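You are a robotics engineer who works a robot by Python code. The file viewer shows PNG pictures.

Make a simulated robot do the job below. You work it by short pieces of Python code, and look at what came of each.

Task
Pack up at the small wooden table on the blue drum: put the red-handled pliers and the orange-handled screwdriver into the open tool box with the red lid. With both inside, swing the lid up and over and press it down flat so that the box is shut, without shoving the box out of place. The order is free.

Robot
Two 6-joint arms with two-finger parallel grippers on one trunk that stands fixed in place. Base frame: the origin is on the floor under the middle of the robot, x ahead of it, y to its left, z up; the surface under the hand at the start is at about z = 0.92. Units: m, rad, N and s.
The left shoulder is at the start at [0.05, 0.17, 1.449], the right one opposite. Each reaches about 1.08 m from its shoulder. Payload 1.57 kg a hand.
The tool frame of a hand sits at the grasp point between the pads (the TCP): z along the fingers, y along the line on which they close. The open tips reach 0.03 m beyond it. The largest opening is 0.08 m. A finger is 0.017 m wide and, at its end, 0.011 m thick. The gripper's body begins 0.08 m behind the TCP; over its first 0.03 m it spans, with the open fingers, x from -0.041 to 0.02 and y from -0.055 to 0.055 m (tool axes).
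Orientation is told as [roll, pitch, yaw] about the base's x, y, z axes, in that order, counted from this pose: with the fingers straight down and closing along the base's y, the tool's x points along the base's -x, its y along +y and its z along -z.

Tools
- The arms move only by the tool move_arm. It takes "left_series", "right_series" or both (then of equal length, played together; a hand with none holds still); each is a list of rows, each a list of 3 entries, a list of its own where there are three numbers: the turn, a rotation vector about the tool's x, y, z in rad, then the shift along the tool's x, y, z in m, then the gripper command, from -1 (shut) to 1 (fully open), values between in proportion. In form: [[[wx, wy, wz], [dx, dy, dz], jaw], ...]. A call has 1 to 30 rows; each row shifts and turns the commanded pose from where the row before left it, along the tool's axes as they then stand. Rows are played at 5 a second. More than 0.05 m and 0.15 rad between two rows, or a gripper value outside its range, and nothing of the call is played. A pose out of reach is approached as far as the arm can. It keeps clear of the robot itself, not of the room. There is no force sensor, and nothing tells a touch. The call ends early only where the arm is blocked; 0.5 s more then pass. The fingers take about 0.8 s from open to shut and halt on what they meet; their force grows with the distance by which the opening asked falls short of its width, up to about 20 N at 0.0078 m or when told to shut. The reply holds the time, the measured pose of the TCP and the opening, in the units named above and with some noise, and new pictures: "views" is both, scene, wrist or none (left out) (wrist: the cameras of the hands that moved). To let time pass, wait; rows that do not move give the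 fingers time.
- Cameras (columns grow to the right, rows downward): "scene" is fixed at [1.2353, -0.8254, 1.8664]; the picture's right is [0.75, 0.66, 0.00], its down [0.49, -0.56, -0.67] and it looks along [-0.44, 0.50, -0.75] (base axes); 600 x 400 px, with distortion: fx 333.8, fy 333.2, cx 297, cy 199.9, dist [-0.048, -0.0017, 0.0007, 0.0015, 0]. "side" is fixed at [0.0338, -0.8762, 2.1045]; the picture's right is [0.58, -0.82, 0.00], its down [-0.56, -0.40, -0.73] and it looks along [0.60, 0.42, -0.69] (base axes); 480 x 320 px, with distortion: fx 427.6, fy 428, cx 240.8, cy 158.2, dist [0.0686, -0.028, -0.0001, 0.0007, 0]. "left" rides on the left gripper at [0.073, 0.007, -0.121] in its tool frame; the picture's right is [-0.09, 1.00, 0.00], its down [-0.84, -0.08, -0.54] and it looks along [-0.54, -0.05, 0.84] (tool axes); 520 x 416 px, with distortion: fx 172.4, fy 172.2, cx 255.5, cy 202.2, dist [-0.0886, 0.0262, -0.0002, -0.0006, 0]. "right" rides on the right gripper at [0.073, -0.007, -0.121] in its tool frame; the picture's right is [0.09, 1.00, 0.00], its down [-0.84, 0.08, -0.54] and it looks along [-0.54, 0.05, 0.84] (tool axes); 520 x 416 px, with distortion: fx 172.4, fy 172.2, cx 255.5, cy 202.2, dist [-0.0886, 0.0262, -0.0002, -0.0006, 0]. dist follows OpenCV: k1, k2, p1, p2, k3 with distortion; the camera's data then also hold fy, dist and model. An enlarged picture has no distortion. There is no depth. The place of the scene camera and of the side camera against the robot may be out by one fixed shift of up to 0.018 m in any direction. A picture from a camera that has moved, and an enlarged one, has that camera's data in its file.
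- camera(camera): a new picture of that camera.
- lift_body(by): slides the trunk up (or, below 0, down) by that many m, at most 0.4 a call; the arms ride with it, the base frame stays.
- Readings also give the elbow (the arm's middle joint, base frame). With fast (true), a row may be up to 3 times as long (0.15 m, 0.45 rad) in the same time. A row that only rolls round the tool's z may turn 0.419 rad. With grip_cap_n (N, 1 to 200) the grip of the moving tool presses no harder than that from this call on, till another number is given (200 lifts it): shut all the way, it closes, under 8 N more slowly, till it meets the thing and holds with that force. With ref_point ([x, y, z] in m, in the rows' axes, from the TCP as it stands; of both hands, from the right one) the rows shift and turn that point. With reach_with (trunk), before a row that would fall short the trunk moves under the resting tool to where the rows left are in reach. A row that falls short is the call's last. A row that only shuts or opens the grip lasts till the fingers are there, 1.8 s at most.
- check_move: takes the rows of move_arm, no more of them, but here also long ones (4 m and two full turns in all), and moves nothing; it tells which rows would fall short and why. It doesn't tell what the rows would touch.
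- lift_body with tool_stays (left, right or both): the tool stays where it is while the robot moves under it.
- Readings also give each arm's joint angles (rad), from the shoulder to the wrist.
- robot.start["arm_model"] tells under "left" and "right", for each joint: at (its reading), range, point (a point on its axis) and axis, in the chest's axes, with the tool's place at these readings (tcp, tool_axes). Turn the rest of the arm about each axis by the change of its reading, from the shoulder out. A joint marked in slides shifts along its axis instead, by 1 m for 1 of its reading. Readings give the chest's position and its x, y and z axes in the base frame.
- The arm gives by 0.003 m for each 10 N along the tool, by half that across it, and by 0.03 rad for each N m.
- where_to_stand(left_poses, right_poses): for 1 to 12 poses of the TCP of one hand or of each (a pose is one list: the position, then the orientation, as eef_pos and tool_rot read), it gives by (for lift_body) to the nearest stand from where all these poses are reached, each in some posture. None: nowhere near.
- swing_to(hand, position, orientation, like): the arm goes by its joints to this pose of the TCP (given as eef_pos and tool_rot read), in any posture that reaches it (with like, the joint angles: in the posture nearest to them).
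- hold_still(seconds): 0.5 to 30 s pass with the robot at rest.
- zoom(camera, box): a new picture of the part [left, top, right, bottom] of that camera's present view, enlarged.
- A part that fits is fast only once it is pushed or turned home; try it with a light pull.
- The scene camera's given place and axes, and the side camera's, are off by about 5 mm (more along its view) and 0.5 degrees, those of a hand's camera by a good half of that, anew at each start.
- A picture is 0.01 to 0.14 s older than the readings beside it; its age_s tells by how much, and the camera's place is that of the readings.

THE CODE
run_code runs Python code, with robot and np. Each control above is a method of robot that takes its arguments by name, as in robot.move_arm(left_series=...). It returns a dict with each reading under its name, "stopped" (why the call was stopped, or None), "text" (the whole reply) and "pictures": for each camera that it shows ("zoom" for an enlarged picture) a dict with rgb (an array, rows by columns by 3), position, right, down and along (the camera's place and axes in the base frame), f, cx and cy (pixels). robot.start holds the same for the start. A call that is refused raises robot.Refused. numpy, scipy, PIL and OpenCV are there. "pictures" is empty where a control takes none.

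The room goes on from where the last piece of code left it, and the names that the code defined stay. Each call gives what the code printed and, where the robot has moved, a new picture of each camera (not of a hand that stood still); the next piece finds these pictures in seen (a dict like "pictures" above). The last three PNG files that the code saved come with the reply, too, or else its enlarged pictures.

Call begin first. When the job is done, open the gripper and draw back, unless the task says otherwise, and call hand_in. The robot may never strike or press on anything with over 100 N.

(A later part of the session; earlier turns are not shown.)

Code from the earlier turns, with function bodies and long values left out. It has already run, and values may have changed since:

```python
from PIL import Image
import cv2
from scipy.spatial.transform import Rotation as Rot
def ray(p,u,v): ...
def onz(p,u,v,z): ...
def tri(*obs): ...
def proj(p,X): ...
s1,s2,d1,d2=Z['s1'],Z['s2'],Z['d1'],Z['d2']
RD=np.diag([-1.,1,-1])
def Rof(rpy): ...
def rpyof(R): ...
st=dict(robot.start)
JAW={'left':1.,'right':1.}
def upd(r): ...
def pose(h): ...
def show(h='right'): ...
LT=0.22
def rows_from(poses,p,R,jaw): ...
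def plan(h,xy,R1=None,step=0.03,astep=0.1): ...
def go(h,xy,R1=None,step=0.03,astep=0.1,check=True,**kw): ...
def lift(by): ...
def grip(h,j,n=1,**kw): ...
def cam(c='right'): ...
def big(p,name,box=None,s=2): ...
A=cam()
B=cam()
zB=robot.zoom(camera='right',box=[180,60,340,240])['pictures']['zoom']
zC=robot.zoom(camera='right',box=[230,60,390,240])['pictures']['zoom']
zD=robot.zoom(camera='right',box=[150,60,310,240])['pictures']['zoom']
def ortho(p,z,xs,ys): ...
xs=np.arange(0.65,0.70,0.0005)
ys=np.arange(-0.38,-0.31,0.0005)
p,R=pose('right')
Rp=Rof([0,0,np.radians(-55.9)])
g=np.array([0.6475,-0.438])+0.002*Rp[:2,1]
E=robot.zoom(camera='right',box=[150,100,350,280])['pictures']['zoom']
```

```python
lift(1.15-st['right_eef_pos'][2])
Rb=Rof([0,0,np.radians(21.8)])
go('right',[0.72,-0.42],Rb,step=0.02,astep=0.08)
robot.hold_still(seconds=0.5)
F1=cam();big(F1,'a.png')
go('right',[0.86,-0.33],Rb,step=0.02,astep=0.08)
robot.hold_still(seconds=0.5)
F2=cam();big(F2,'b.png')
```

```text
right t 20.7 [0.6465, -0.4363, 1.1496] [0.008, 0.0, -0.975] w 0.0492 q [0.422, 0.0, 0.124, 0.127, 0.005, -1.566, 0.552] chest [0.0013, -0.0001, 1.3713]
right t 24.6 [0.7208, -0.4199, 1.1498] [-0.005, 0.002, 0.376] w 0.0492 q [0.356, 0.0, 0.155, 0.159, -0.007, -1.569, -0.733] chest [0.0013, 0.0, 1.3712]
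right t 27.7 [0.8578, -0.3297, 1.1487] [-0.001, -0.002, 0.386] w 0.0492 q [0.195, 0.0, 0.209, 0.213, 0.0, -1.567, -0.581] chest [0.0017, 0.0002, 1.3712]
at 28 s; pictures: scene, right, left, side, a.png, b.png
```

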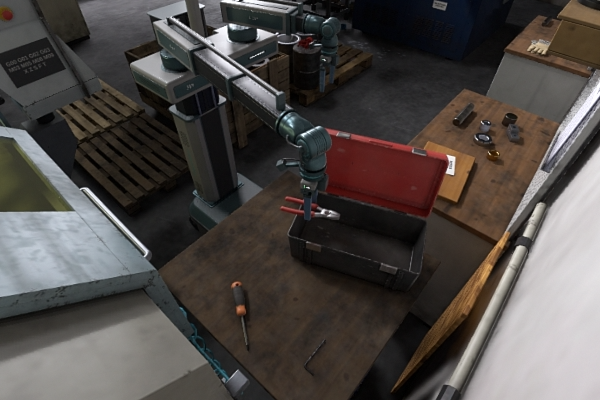

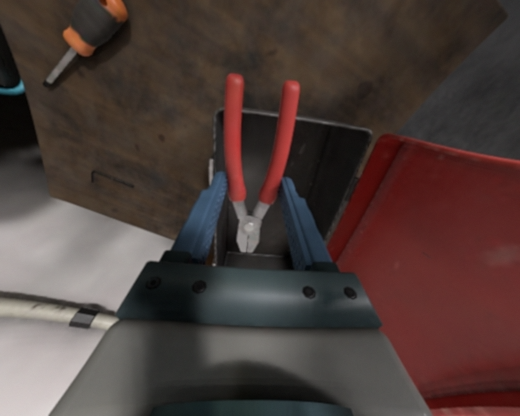

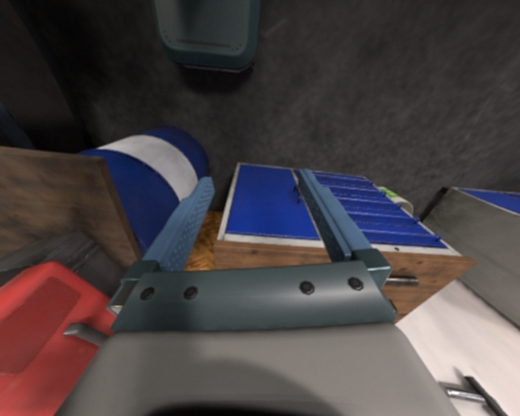

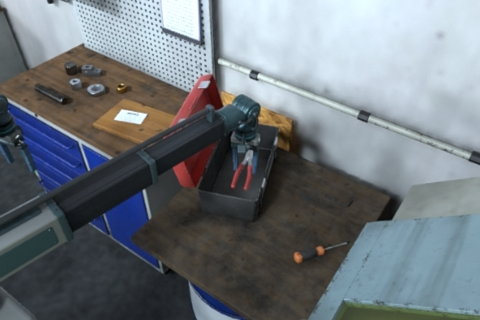

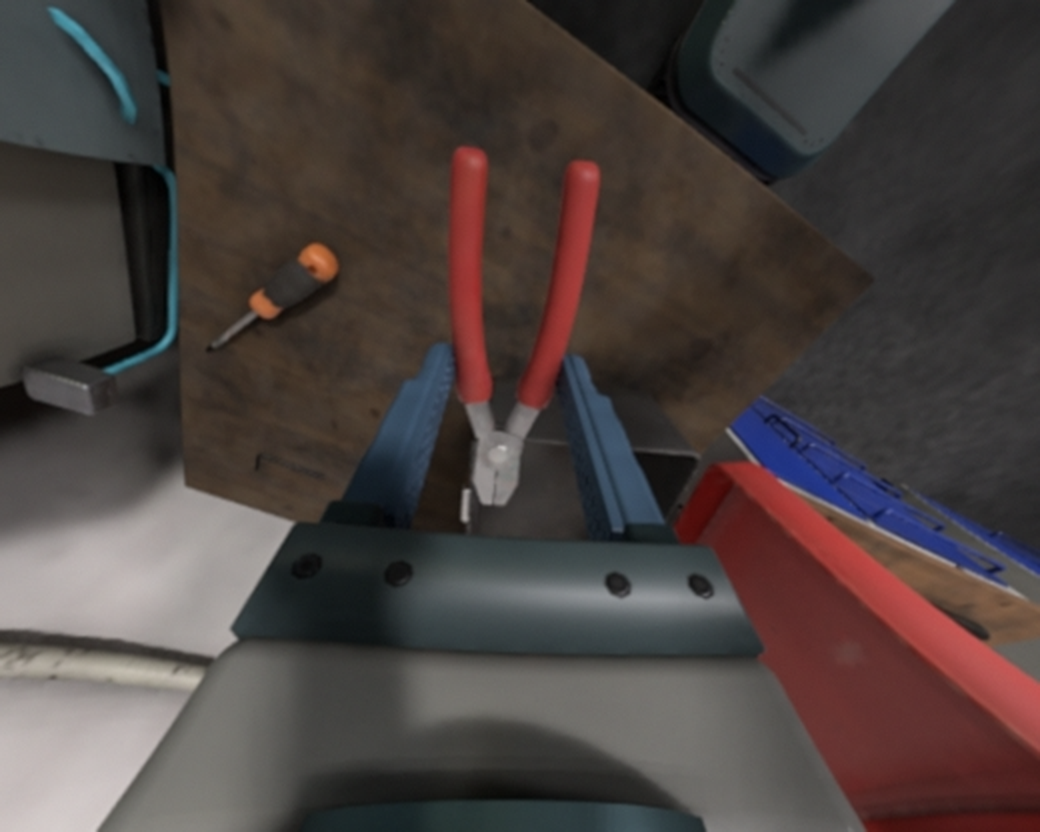

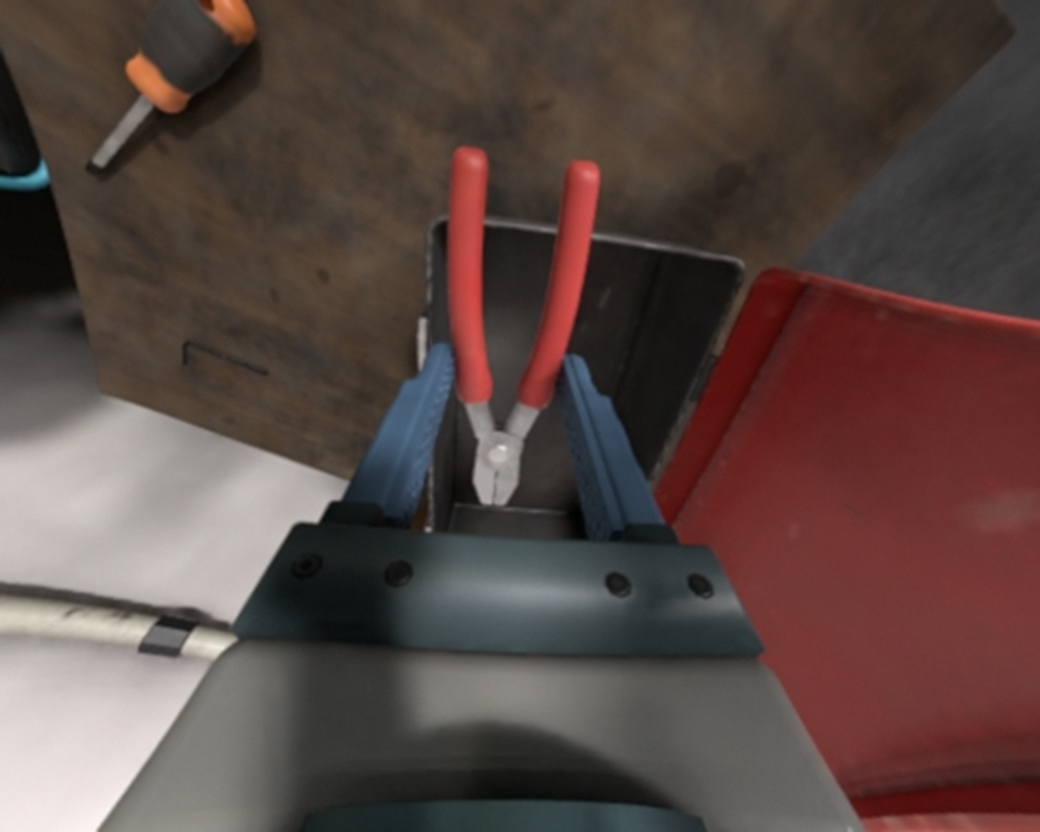

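```python
def h2(p,u,v): return (p,(u-0.5)/2,(v-0.5)/2)
nb=tri(h2(F1,698,456),h2(F2,744,261),h2(A,796,185));print('nb',nb)
nf=tri(h2(F2,431,218),h2(A,664,388),(B,387,276));print('nf',nf)
print('ff',tri(h2(A,902,473),(s1,407,321),(d1,327,119)))
zr=1.043
U=np.array([np.cos(np.radians(21.8)),np.sin(np.radians(21.8)),0]);V=np.array([-U[1],U[0],0])
for n,uv in dict(near1=(490,220),near2=(720,256),front1=(429,270),front2=(429,520),back1=(738,285),back2=(652,480)).items():
    P=onz(*h2(F2,*uv),zr);print(n,P,P@U,P@V)
print('floor far-front',tri(h2(F2,453,504),h2(A,837,418),(d1,318,160)))
print('floor far-back',tri(h2(A,941,317),(s1,392,262),(d1,238,151)))
print('floor near-back',tri(h2(A,772,221),(s1,190,208),h2(F2,660,257)))
p,R=pose('right');print('tcp',p@U,p@V)
```

```text
nb (array([ 0.7577, -0.2124,  1.0417]), array([0.0019, 0.0008, 0.0011]))
nf (array([ 0.8284, -0.3984,  1.0413]), array([0.0011, 0.0018, 0.0008]))
ff (array([ 1.1885, -0.2526,  1.0427]), array([0.009 , 0.0028, 0.0077]))
near1 [ 0.814  -0.3671  1.043 ] 0.6194530075918436 -0.6431223810874596
near2 [ 0.7627 -0.2293  1.043 ] 0.6230332948789159 -0.4961383079251829
front1 [ 0.8579 -0.3891  1.043 ] 0.6519947824756595 -0.6798926210209153
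front2 [ 1.0885 -0.3052  1.043 ] 0.8972665284779988 -0.6876262753302976
back1 [ 0.7702 -0.2049  1.043 ] 0.6390049192771871 -0.4762734431519475
back2 [ 0.9385 -0.1393  1.043 ] 0.819636558119547 -0.4778096371952131
floor far-front (array([ 1.1309, -0.2653,  0.9695]), array([0.007 , 0.0062, 0.0047]))
floor far-back (array([ 1.1073, -0.0795,  0.9253]), array([0.0156, 0.0032, 0.0175]))
floor near-back (array([ 0.7881, -0.2334,  0.9809]), array([0.0205, 0.0172, 0.0091]))
tcp 0.6740151669175352 -0.6246811064576286
at 28 s; pictures: none, as the robot has not moved
```

```python
def uv2xy(u,v): return (u*U+v*V)[:2]
go('right',uv2xy(0.733,-0.607),Rb,step=0.02)
robot.hold_still(seconds=0.5)
G1=robot.zoom(camera='right',box=[170,30,400,270])['pictures']['zoom']
lift(-0.11)
G2=robot.zoom(camera='right',box=[170,30,400,270])['pictures']['zoom']
robot.zoom(camera='side',box=[140,90,320,240]);
p,R=pose('right');print('tcp',p@U,p@V)
```

```text
right t 29.8 [0.9059, -0.2899, 1.1488] [0.0, 0.0, 0.375] w 0.0492 q [0.14, 0.0, 0.229, 0.232, 0.0, -1.569, -0.518] chest [0.0018, 0.0003, 1.3712]
right t 32.1 [0.905, -0.2915, 1.0389] [0.0, 0.0, 0.375] w 0.0492 q [0.141, 0.0, 0.229, 0.232, 0.0, -1.569, -0.518] chest [0.0012, -0.001, 1.26]
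tcp 0.7320259492643333 -0.6067415097087488
at 32 s; pictures: scene, right, left, side, 080_zoom.png, 082_zoom.png, 083_zoom.png
```

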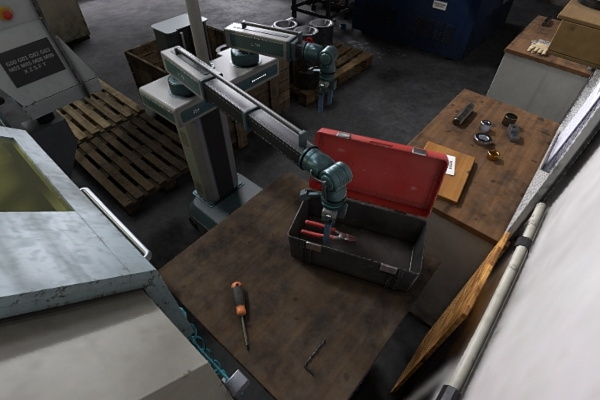

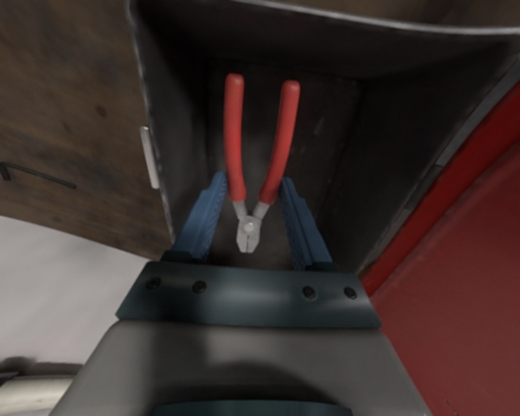

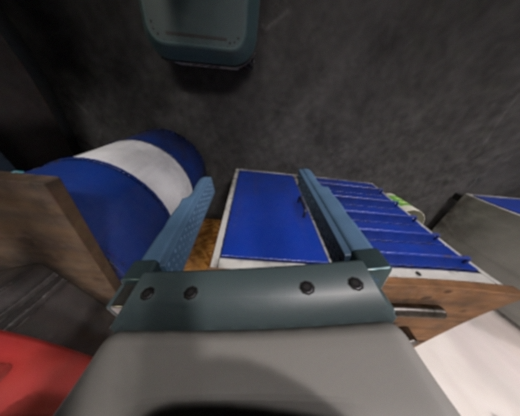

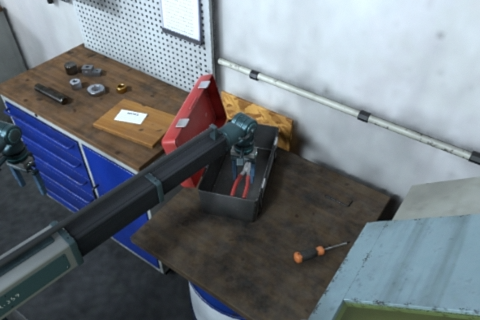

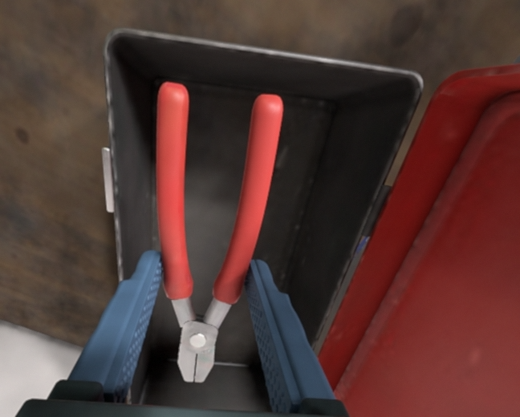

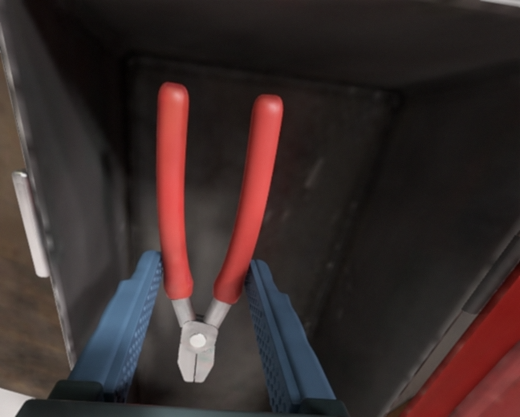

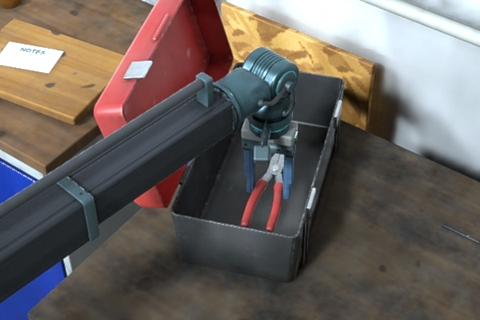

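```python
def uvz(P): return np.array([P@U,P@V,P[2]])
x=tri((G1,337,103),(G2,399,94));print('floor corner',x,uvz(x[0]))
x=tri((G1,283,152),(G2,318,168),h2(F2,605,296));print('scuff',x,uvz(x[0]))
x=tri((G1,152,80),(G2,128,57));print('floor corner',x,uvz(x[0]))
off=np.array([0.007,-0.011,0.005])
for n,a,b in [('lid near top corner',(s1,208,42),(d1,133,124)),('lid near bottom corner',(s1,190,152),(d1,178,225)),('lid far top',(s1,460,95),(d1,205,25)),('tab',(s1,329,65),(d1,175,77)),('latch1',(s1,257,51),(d1,155,111))]:
    x=tri(a,b);print(n,x[0]+off,uvz(x[0]+off),x[1])
print(onz(G2,399,94,0.925),uvz(onz(G2,399,94,0.925)),uvz(onz(G2,128,57,0.925)))
robot.zoom(camera='scene',box=[240,100,400,260]);
```

```text
floor corner (array([ 0.7674, -0.2124,  0.9207]), array([0.0003, 0.0003])) [ 0.6337 -0.4822  0.9207]
scuff (array([ 0.8308, -0.2423,  0.9445]), array([0.0011, 0.0012, 0.0014])) [ 0.6814 -0.5335  0.9445]
floor corner (array([ 0.8343, -0.3924,  0.8978]), array([0.001, 0.001])) [ 0.6289 -0.6742  0.8978]
lid near top corner [ 0.7406 -0.1417  1.2634] [ 0.635  -0.4066  1.2634] [0.0196 0.0196]
lid near bottom corner [ 0.7532 -0.2026  1.0533] [ 0.6241 -0.4678  1.0533] [0.0065 0.0065]
lid far top [ 1.0935 -0.0077  1.2471] [ 1.0124 -0.4132  1.2471] [0.0023 0.0023]
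tab [ 0.9138 -0.0769  1.2502] [ 0.8199 -0.4108  1.2502] [0.0023 0.0023]
latch1 [ 0.8105 -0.1184  1.2515] [ 0.7086 -0.4109  1.2515] [0.0048 0.0048]
[ 0.7691 -0.2142  0.925 ] [ 0.6345 -0.4845  0.925 ] [ 0.6315 -0.6673  0.925 ]
at 32 s; pictures: 085_zoom.png
```

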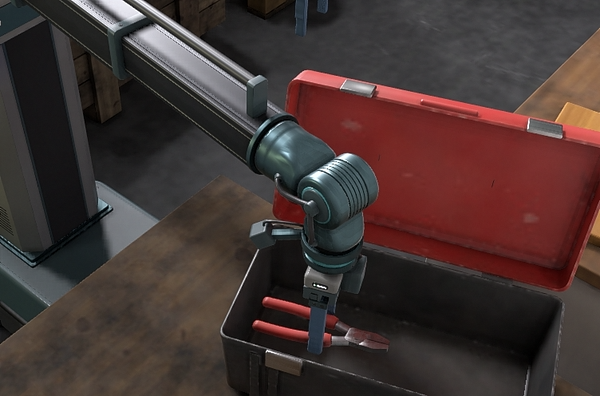

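```python
lift(-0.05)
H1=robot.zoom(camera='right',box=[280,40,420,220])['pictures']['zoom']
go('right',uv2xy(0.733,-0.587),Rb,step=0.01)
robot.hold_still(seconds=0.5)
H2=robot.zoom(camera='right',box=[280,40,420,220])['pictures']['zoom']
go('right',uv2xy(0.733,-0.607),Rb,step=0.01)
def orthoUV(p,z,us,vs):
    Uu,Vv=np.meshgrid(us,vs);P=Uu.ravel()[:,None]*U+Vv.ravel()[:,None]*V+np.array([0,0,z])
    uv=proj(p,P).reshape(Uu.shape+(2,)).astype(np.float32)
    return cv2.remap(p['rgb'],uv[...,0],uv[...,1],cv2.INTER_LINEAR)
def hp(a): a=a.mean(2);return cv2.GaussianBlur(a,(0,0),2)-cv2.GaussianBlur(a,(0,0),10)
us=np.arange(0.645,0.72,0.0005);vs=np.arange(-0.53,-0.495,0.0005)
for z in np.arange(0.912,0.95,0.003):
    a,b,c=[hp(orthoUV(p,z,us,vs)).ravel() for p in (H1,H2,G2)]
    print(round(z,3),np.corrcoef([a,b,c])[[0,0,1],[1,2,2]])
Image.fromarray(np.clip(np.hstack([H1['rgb'],H2['rgb']]).astype(float)*3,0,255).astype(np.uint8)).save('a.png')
```

```text
right t 33.3 [0.903, -0.2911, 0.9893] [0.0, 0.0, 0.375] w 0.0492 q [0.141, 0.0, 0.229, 0.232, 0.0, -1.569, -0.518] chest [0.0017, -0.0002, 1.209]
right t 34.1 [0.9013, -0.2726, 0.9892] [0.001, -0.001, 0.386] w 0.0492 q [0.12, 0.0, 0.227, 0.23, 0.0, -1.569, -0.506] chest [0.0018, -0.0001, 1.209]
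right t 35.3 [0.9056, -0.292, 0.9877] [0.0, 0.007, 0.382] w 0.0492 q [0.14, 0.0, 0.23, 0.234, -0.003, -1.576, -0.52] chest [0.0018, -0.0002, 1.209]
0.912 [0.9016 0.9459 0.9615]
0.915 [0.9199 0.9559 0.956 ]
0.918 [0.9342 0.9521 0.9482]
0.921 [0.9354 0.9318 0.9364]
0.924 [0.9194 0.8927 0.9125]
0.927 [0.8968 0.847  0.8827]
0.93 [0.8794 0.8334 0.8781]
0.933 [0.8551 0.8221 0.8745]
0.936 [0.7572 0.7437 0.8547]
0.939 [0.6545 0.6    0.8265]
0.942 [0.545  0.551  0.7915]
0.945 [0.6206 0.5049 0.7701]
0.948 [0.5739 0.4534 0.7913]
at 35 s; pictures: scene, right, left, side, a.png
```

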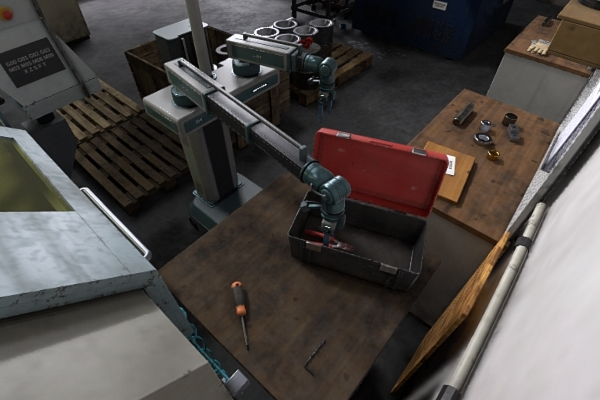

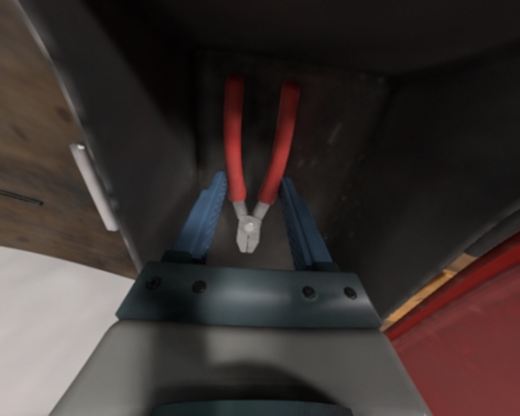

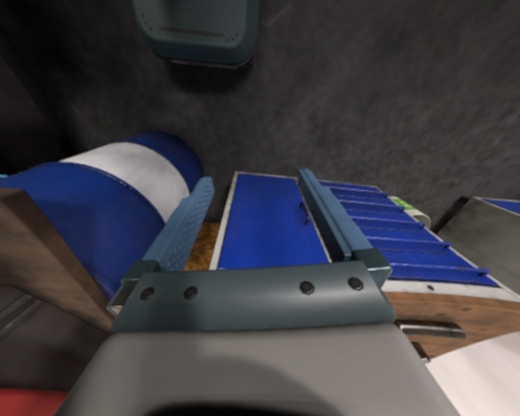

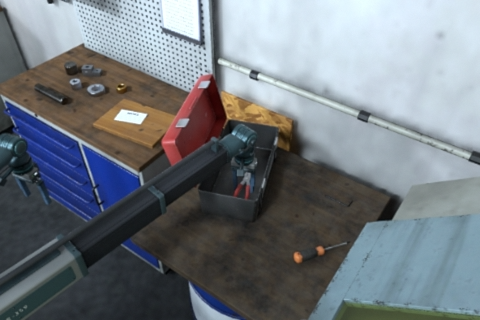

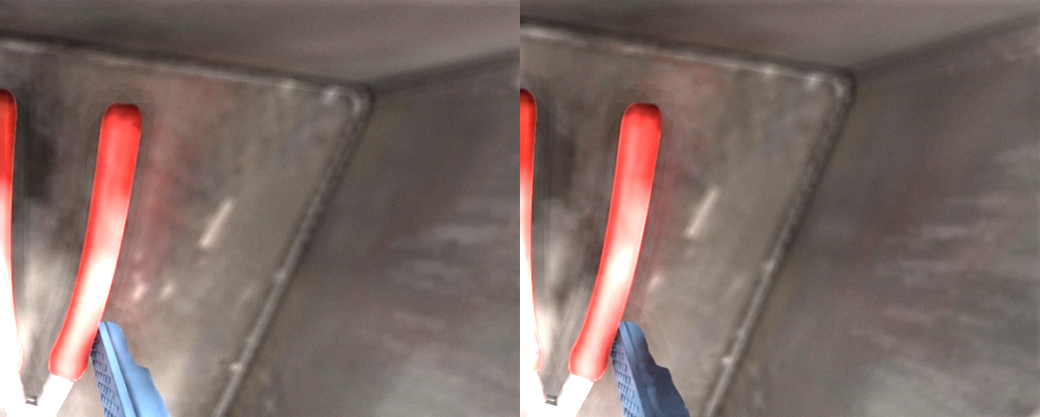

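```python
lift(0.9565-st['right_eef_pos'][2])
robot.zoom(camera='scene',box=[270,150,390,270]);
grip('right',0.6,n=3)
robot.zoom(camera='right',box=[150,50,370,280]);
lift(0.06)
lift(1.17-st['right_eef_pos'][2])
robot.zoom(camera='right',box=[150,30,400,280]);
```

```text
right t 36.3 [0.9059, -0.2917, 0.9575] [0.0, 0.007, 0.382] w 0.0492 q [0.141, 0.0, 0.23, 0.234, -0.003, -1.574, -0.522] chest [0.0015, 0.0001, 1.1792]
right t 37.5 [0.9064, -0.2917, 0.9576] [0.0, 0.007, 0.382] w 0.064 q [0.141, 0.0, 0.23, 0.234, -0.003, -1.576, -0.522] chest [0.0014, 0.0001, 1.1793]
right t 38.8 [0.9072, -0.2915, 1.0182] [0.0, 0.007, 0.382] w 0.064 q [0.14, 0.0, 0.23, 0.234, -0.003, -1.576, -0.52] chest [0.003, 0.0006, 1.2385]
right t 41.1 [0.9066, -0.2911, 1.1694] [0.0, 0.007, 0.382] w 0.064 q [0.14, 0.0, 0.23, 0.234, -0.003, -1.576, -0.52] chest [0.0026, -0.0, 1.3905]
at 41 s; pictures: scene, right, left, side, 096_zoom.png, 098_zoom.png, 101_zoom.png
```

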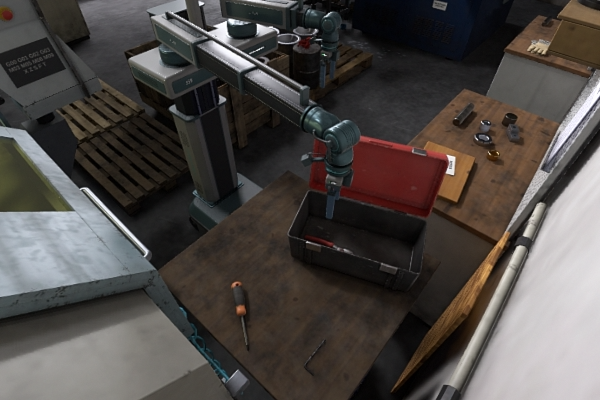

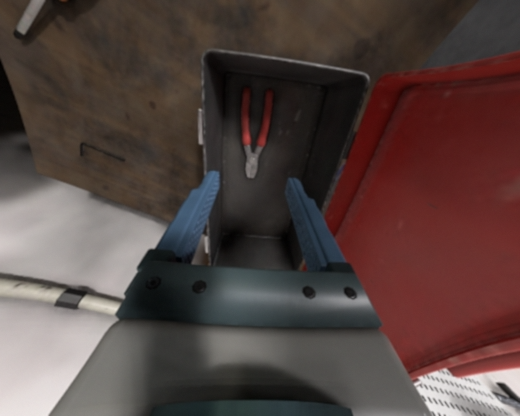

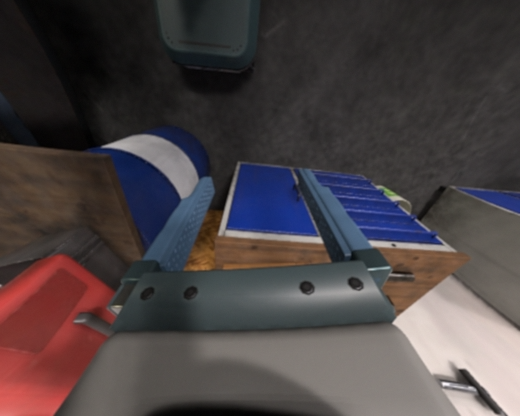

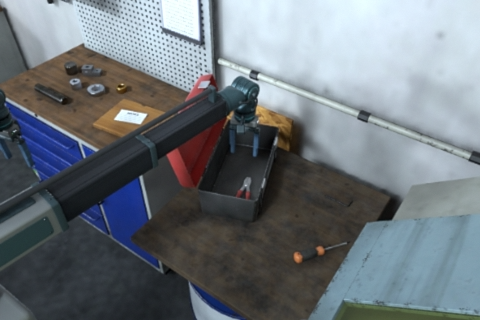

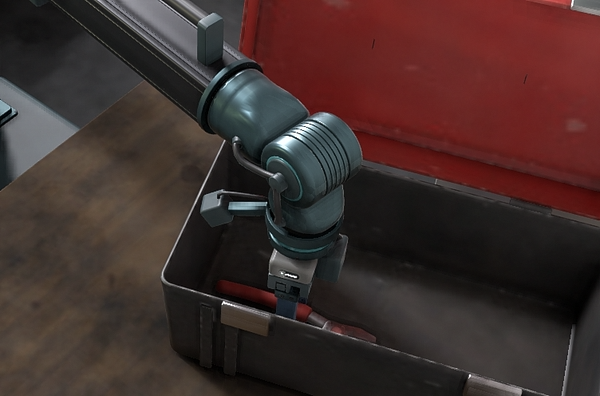

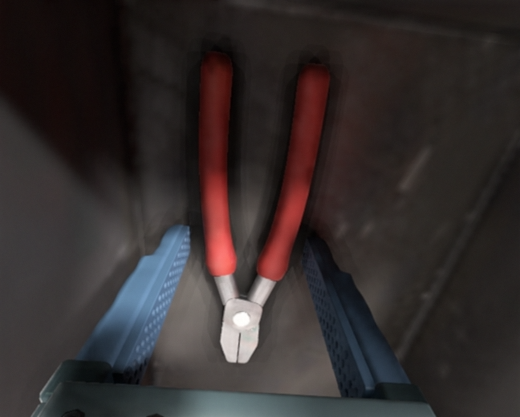

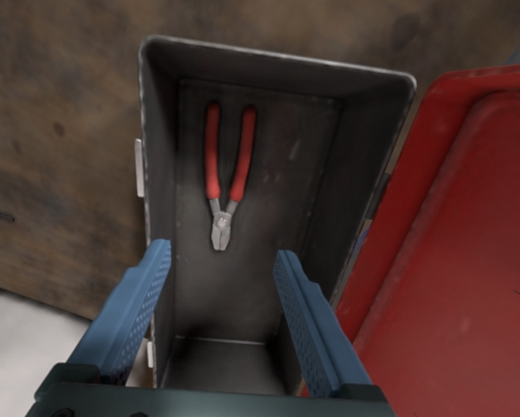

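```python
JAW['right']=1.
def Rt(yaw,tilt,roll=0):
    return (Rot.from_euler('z',yaw,degrees=True)*Rot.from_euler('x',roll,degrees=True)*Rot.from_euler('y',-tilt,degrees=True)).as_matrix()@RD
Rs=Rt(-33.8,14);print(Rs[:,2])
go('right',[0.80,-0.50],Rs)
lift(1.06-st['right_eef_pos'][2])
go('right',[0.845,-0.55],Rs)
robot.hold_still(seconds=0.5)
I1=robot.zoom(camera='right',box=[120,70,320,270])['pictures']['zoom']
go('right',[0.805,-0.61],Rs)
robot.hold_still(seconds=0.5)
I2=robot.zoom(camera='right',box=[160,70,360,270])['pictures']['zoom']
```

```text
[ 0.201  -0.1346 -0.9703]
right t 43.7 [0.8004, -0.5011, 1.1754] [0.002, -0.244, -0.588] w 0.0799 q [0.405, 0.0, 0.182, 0.185, -0.044, -1.328, 0.188] chest [0.0014, 0.0012, 1.3896]
right t 45.5 [0.8004, -0.5015, 1.0607] [0.0, -0.242, -0.595] w 0.0799 q [0.403, 0.0, 0.182, 0.185, -0.045, -1.332, 0.194] chest [0.0014, -0.0004, 1.2755]
right t 46.6 [0.8471, -0.5494, 1.0597] [0.0, -0.241, -0.595] w 0.0799 q [0.436, 0.0, 0.211, 0.215, -0.037, -1.33, 0.162] chest [0.0016, -0.0005, 1.2755]
right t 48.0 [0.8032, -0.6089, 1.0601] [0.0, -0.249, -0.584] w 0.0799 q [0.524, 0.0, 0.206, 0.209, -0.014, -1.321, 0.061] chest [0.0014, -0.0008, 1.2755]
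at 49 s; pictures: scene, right, left, side, 109_zoom.png, 113_zoom.png
```

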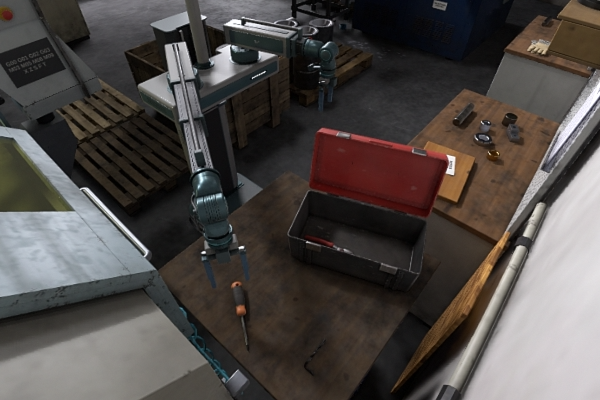

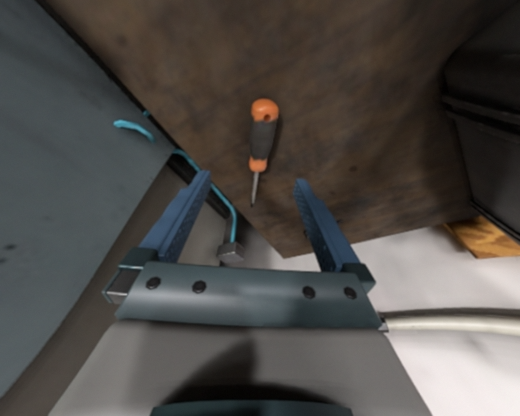

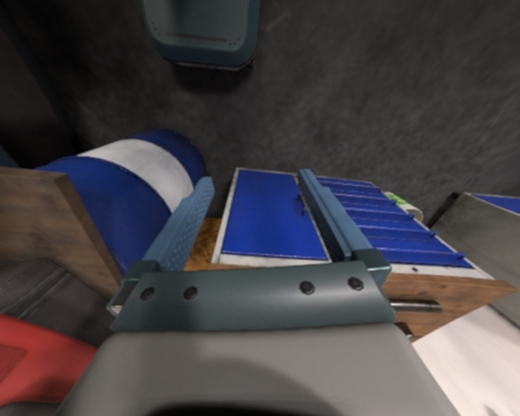

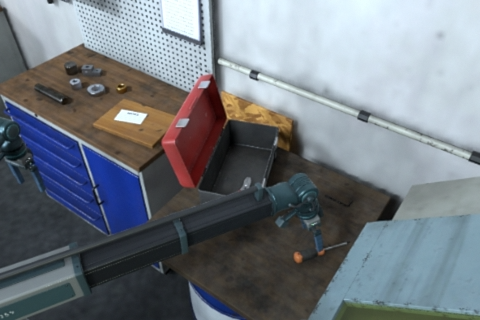

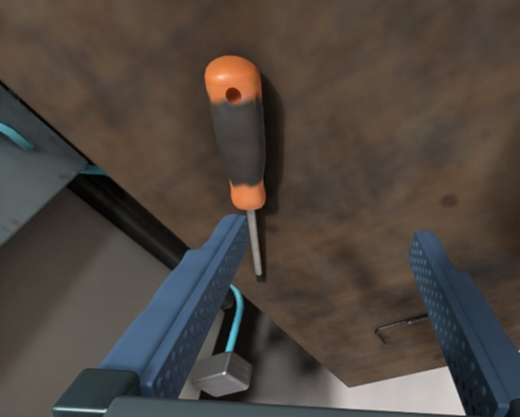

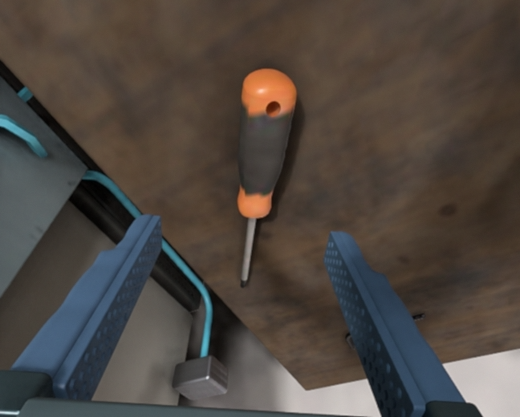

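```python
print('hole',tri((I1,233,95),(I2,273,108)))
b=tri((I1,233,80),(I2,269,93));print('butt ctr',b)
print('neck',tri((I1,250,209),(I2,253,218)))
t=tri((I1,259,281),(I2,243,286));print('tip',t)
m=tri((I1,240,140),(I2,263,152));print('mid',m)
print('spot',tri((I1,449,200),(I2,448,210)))
d=t[0]-b[0];print(np.degrees(np.arctan2(d[1],d[0])),np.linalg.norm(d))
print('width',np.linalg.norm(onz(I2,242,93,b[0][2])-onz(I2,297,97,b[0][2])),np.linalg.norm(onz(I2,238,150,b[0][2])-onz(I2,287,154,b[0][2])),np.linalg.norm(onz(I2,238,180,b[0][2])-onz(I2,277,184,b[0][2])))
print(onz(I2,257,183,0.935),onz(I2,256,197,0.935))
```

```text
hole (array([ 0.7903, -0.5885,  0.9487]), array([0.0003, 0.0003]))
butt ctr (array([ 0.7859, -0.5888,  0.9348]), array([0.0004, 0.0004]))
neck (array([ 0.8672, -0.643 ,  0.9316]), array([0.0007, 0.0007]))
tip (array([ 0.9452, -0.6964,  0.9251]), array([0., 0.]))
mid (array([ 0.8162, -0.6081,  0.9388]), array([0.0007, 0.0007]))
spot (array([ 0.9481, -0.4957,  0.9145]), array([0.0003, 0.0003]))
-34.032351707692186 0.1925085995873388
width 0.03424630672916153 0.03448850759754832 0.029527708781693075
[ 0.8383 -0.6243  0.935 ] [ 0.8489 -0.6307  0.935 ]
at 49 s; pictures: none, as the robot has not moved
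```

```python
Rs=Rt(-34,14)
ax=np.array([0.827,-0.616,0.935])
T=ax-0.0205*Rs[:,2]+0.002*Rs[:,1];print(T)
JAW['right']=0.6
go('right',T[:2],Rs,step=0.02)
lift(0.985-st['right_eef_pos'][2])
go('right',T[:2],Rs,step=0.02)
robot.zoom(camera='right',box=[160,90,360,270]);
lift(T[2]-st['right_eef_pos'][2])
robot.zoom(camera='right',box=[160,90,360,270]);
robot.zoom(camera='scene',box=[190,250,290,360]);
```

```text
[ 0.824  -0.6116  0.9549]
right t 49.5 [0.8257, -0.6123, 1.0605] [-0.002, -0.247, -0.592] w 0.064 q [0.515, 0.0, 0.216, 0.22, -0.021, -1.325, 0.082] chest [0.0015, -0.0006, 1.2754]
right t 51.0 [0.8248, -0.6133, 0.9849] [-0.002, -0.249, -0.592] w 0.064 q [0.515, 0.0, 0.216, 0.22, -0.021, -1.323, 0.08] chest [0.0016, -0.0008, 1.2003]
right t 52.2 [0.8244, -0.6101, 0.9844] [0.001, -0.236, -0.593] w 0.064 q [0.513, 0.0, 0.218, 0.22, -0.019, -1.333, 0.082] chest [0.0018, -0.0008, 1.2002]
right t 53.2 [0.8247, -0.6105, 0.9564] [0.001, -0.236, -0.593] w 0.064 q [0.513, 0.0, 0.216, 0.22, -0.019, -1.333, 0.082] chest [0.0002, -0.0014, 1.1706]
at 53 s; pictures: scene, right, left, side, 120_zoom.png, 122_zoom.png, 123_zoom.png
```

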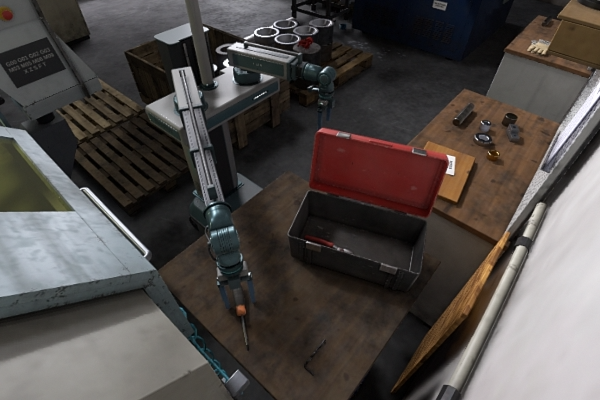

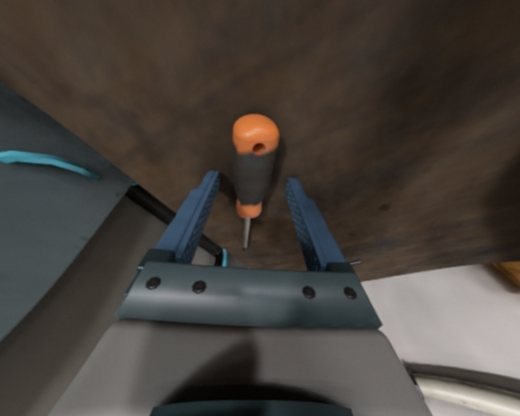

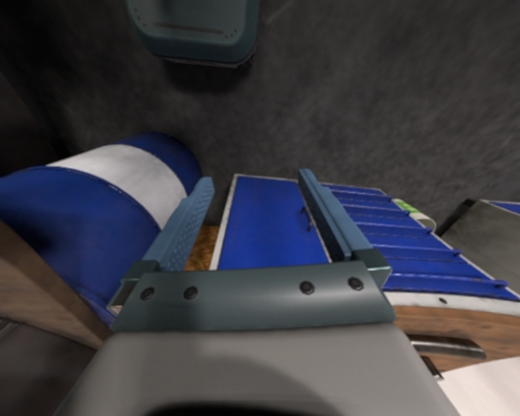

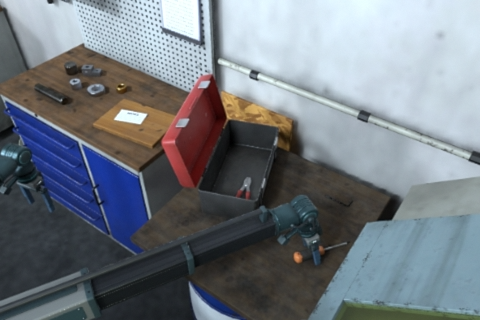

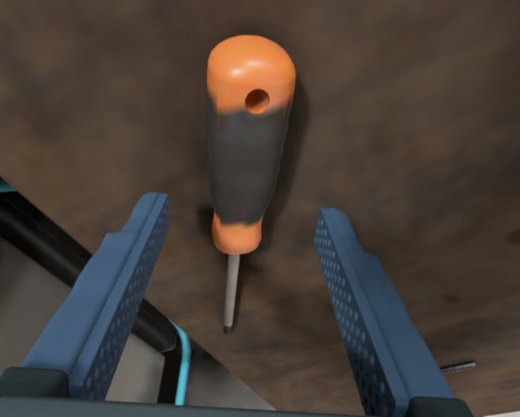

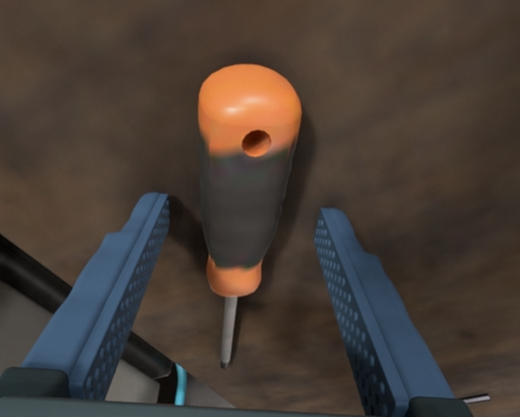

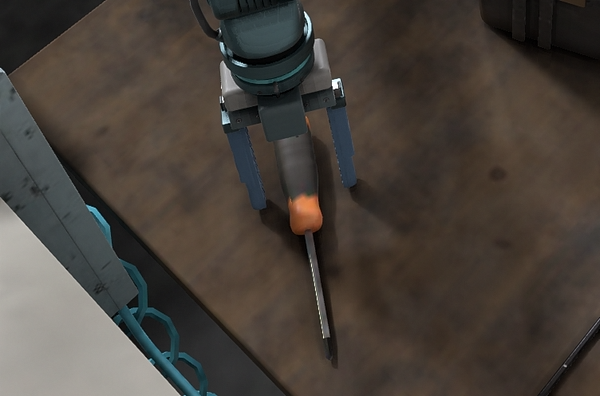

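```python
lift(-0.002)
grip('right',0.05)
grip('right',-1)
robot.hold_still(seconds=0.5)
pg,Rg=pose('right')
robot.zoom(camera='right',box=[160,90,360,270]);
lift(0.03)
robot.zoom(camera='right',box=[160,90,360,270]);
robot.zoom(camera='side',box=[270,210,370,280]);
```

```text
right t 54.1 [0.8241, -0.6097, 0.9545] [0.001, -0.236, -0.593] w 0.064 q [0.513, 0.0, 0.218, 0.22, -0.019, -1.333, 0.082] chest [0.0005, -0.0005, 1.1681]
right t 54.8 [0.824, -0.6097, 0.9544] [0.001, -0.234, -0.593] w 0.0421 q [0.513, 0.0, 0.218, 0.22, -0.019, -1.335, 0.082] chest [0.0005, -0.0005, 1.1681]
right t 55.9 [0.8241, -0.6094, 0.9545] [0.005, -0.238, -0.594] w 0.0319 q [0.513, 0.0, 0.216, 0.22, -0.014, -1.332, 0.082] chest [0.0006, -0.0005, 1.1681]
right t 57.4 [0.8242, -0.6101, 0.9828] [0.003, -0.238, -0.594] w 0.0319 q [0.513, 0.0, 0.216, 0.22, -0.016, -1.333, 0.082] chest [0.001, -0.0012, 1.1991]
at 57 s; pictures: scene, right, left, side, 129_zoom.png, 131_zoom.png, 132_zoom.png
```

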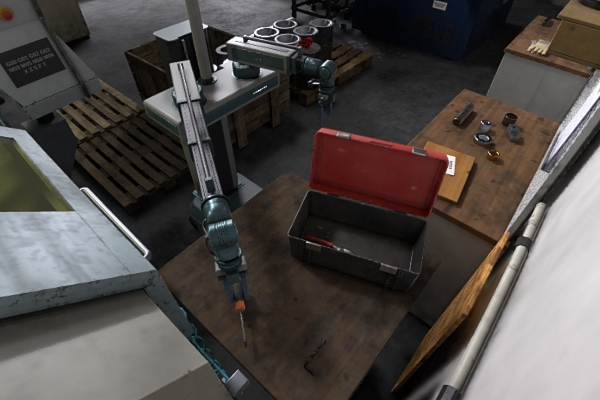

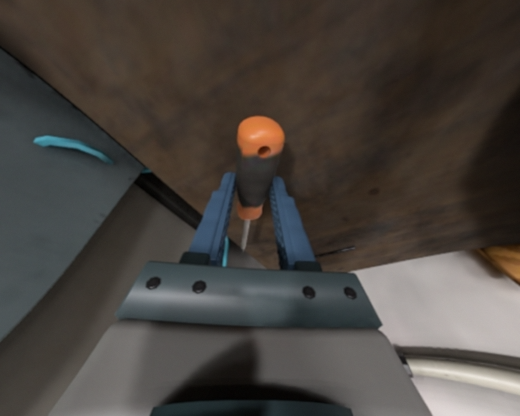

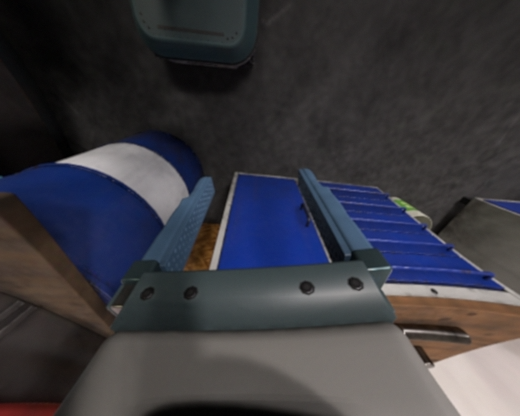

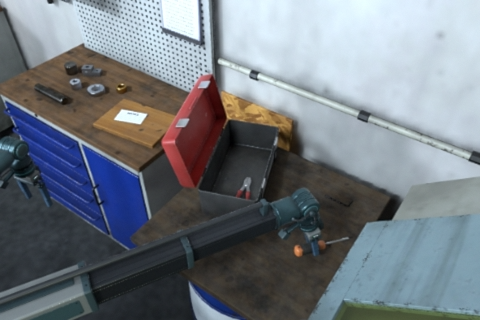

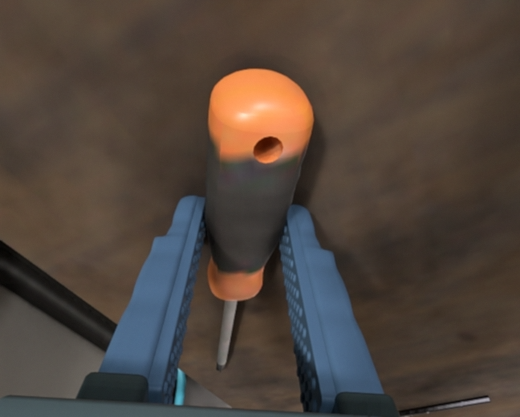

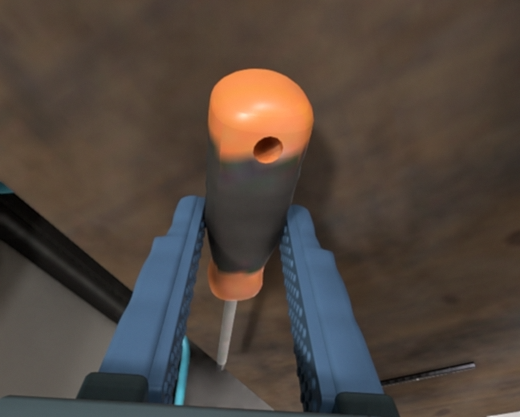

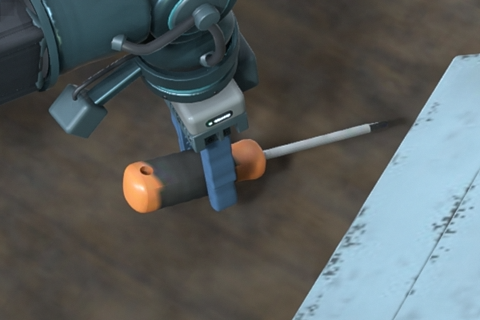

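```python
lift(1.15-st['right_eef_pos'][2])
Rq=Rt(24,13.6,12);print(Rq[:,2]@U,Rq[:,2]@V)
go('right',uv2xy(0.76,-0.60),Rq,step=0.025,astep=0.08)
go('right',uv2xy(0.785,-0.543),Rq,step=0.02)
lift(1.05-st['right_eef_pos'][2])
p,R=pose('right');print(uvz(p),uvz(p-LT*R[:,2]))
robot.zoom(camera='scene',box=[260,110,420,280]);
robot.zoom(camera='side',box=[140,80,320,230]);
```

```text
right t 59.9 [0.8267, -0.6114, 1.1505] [0.003, -0.238, -0.594] w 0.0319 q [0.513, 0.0, 0.218, 0.22, -0.016, -1.332, 0.082] chest [0.002, -0.0018, 1.3655]
0.2272113063609915 0.21095969421894756
right t 63.1 [0.9273, -0.2726, 1.1544] [0.216, -0.233, 0.368] w 0.0319 q [0.192, 0.0, 0.229, 0.232, 0.307, -1.491, -0.597] chest [0.0022, -0.0007, 1.3647]
right t 64.4 [0.9281, -0.2119, 1.1555] [0.215, -0.233, 0.366] w 0.0319 q [0.12, 0.0, 0.225, 0.229, 0.3, -1.47, -0.529] chest [0.0022, -0.0006, 1.3647]
right t 65.9 [0.9291, -0.2125, 1.048] [0.215, -0.233, 0.366] w 0.0317 q [0.122, 0.0, 0.225, 0.229, 0.3, -1.47, -0.529] chest [0.0022, -0.0007, 1.2596]
[ 0.7837 -0.5423  1.048 ] [ 0.7334 -0.5886  1.2571]
at 66 s; pictures: scene, right, left, side, 140_zoom.png, 141_zoom.png
```

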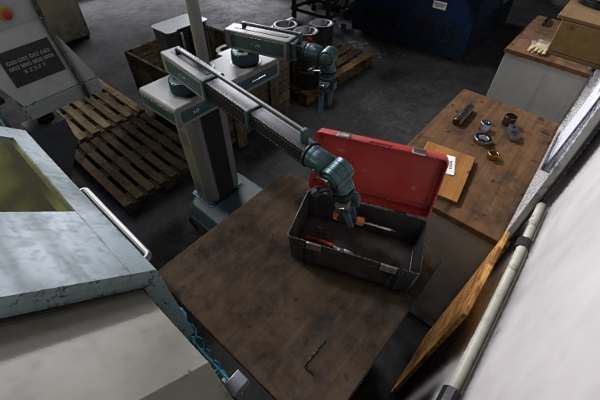

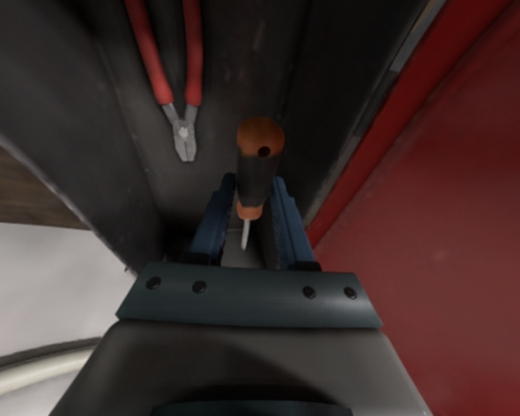

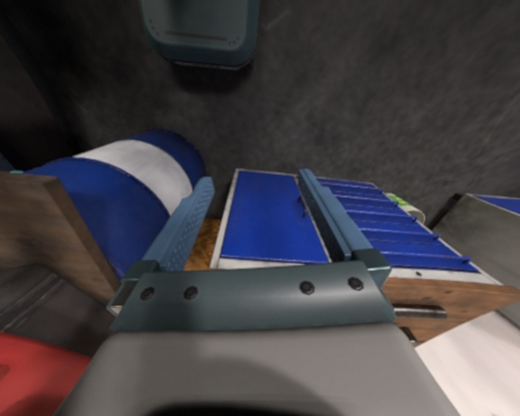

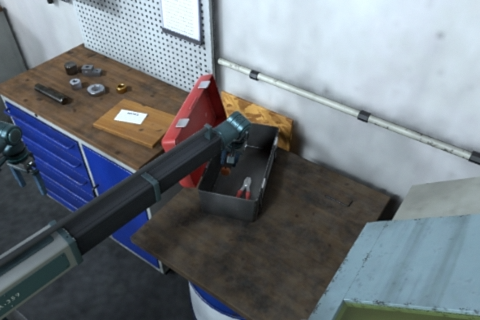

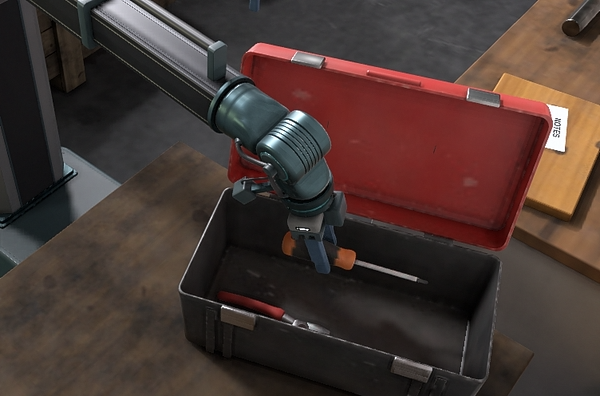

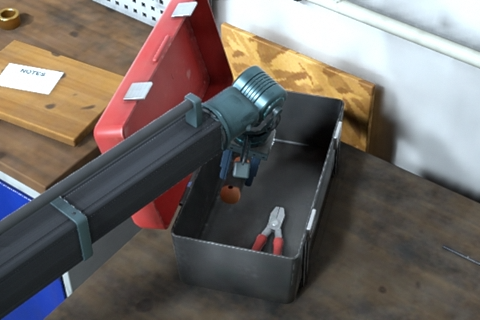

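```python
go('right',uv2xy(0.787,-0.551),Rq,step=0.02)
lift(0.99-st['right_eef_pos'][2])
lift(0.961-st['right_eef_pos'][2])
robot.zoom(camera='scene',box=[260,110,420,280]);
grip('right',0.1,n=4)
robot.zoom(camera='right',box=[130,60,370,280]);
lift(0.05)
lift(1.19-st['right_eef_pos'][2])
robot.zoom(camera='right',box=[130,20,370,240]);
```

```text
right t 66.5 [0.9347, -0.2201, 1.0501] [0.217, -0.232, 0.375] w 0.0317 q [0.129, 0.0, 0.23, 0.232, 0.302, -1.477, -0.545] chest [0.0022, -0.0001, 1.2598]
right t 67.8 [0.9364, -0.2184, 0.9901] [0.215, -0.232, 0.375] w 0.0317 q [0.129, 0.0, 0.23, 0.232, 0.302, -1.477, -0.545] chest [0.0018, -0.0005, 1.1997]
right t 68.7 [0.9359, -0.2189, 0.9604] [0.215, -0.232, 0.375] w 0.0317 q [0.129, 0.0, 0.23, 0.232, 0.302, -1.475, -0.545] chest [0.0028, -0.0, 1.1717]
right t 70.2 [0.9347, -0.2167, 0.9615] [0.219, -0.23, 0.374] w 0.0421 q [0.127, 0.0, 0.23, 0.232, 0.304, -1.478, -0.541] chest [0.0014, -0.0002, 1.1705]
right t 71.5 [0.9354, -0.2179, 1.0092] [0.214, -0.231, 0.375] w 0.0438 q [0.127, 0.0, 0.23, 0.232, 0.3, -1.477, -0.543] chest [0.0021, 0.0014, 1.2204]
right t 74.1 [0.9358, -0.2182, 1.1901] [0.216, -0.231, 0.375] w 0.0438 q [0.129, 0.0, 0.23, 0.232, 0.302, -1.477, -0.545] chest [0.0024, -0.0008, 1.4007]
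at 74 s; pictures: scene, right, left, side, 147_zoom.png, 149_zoom.png, 152_zoom.png
```

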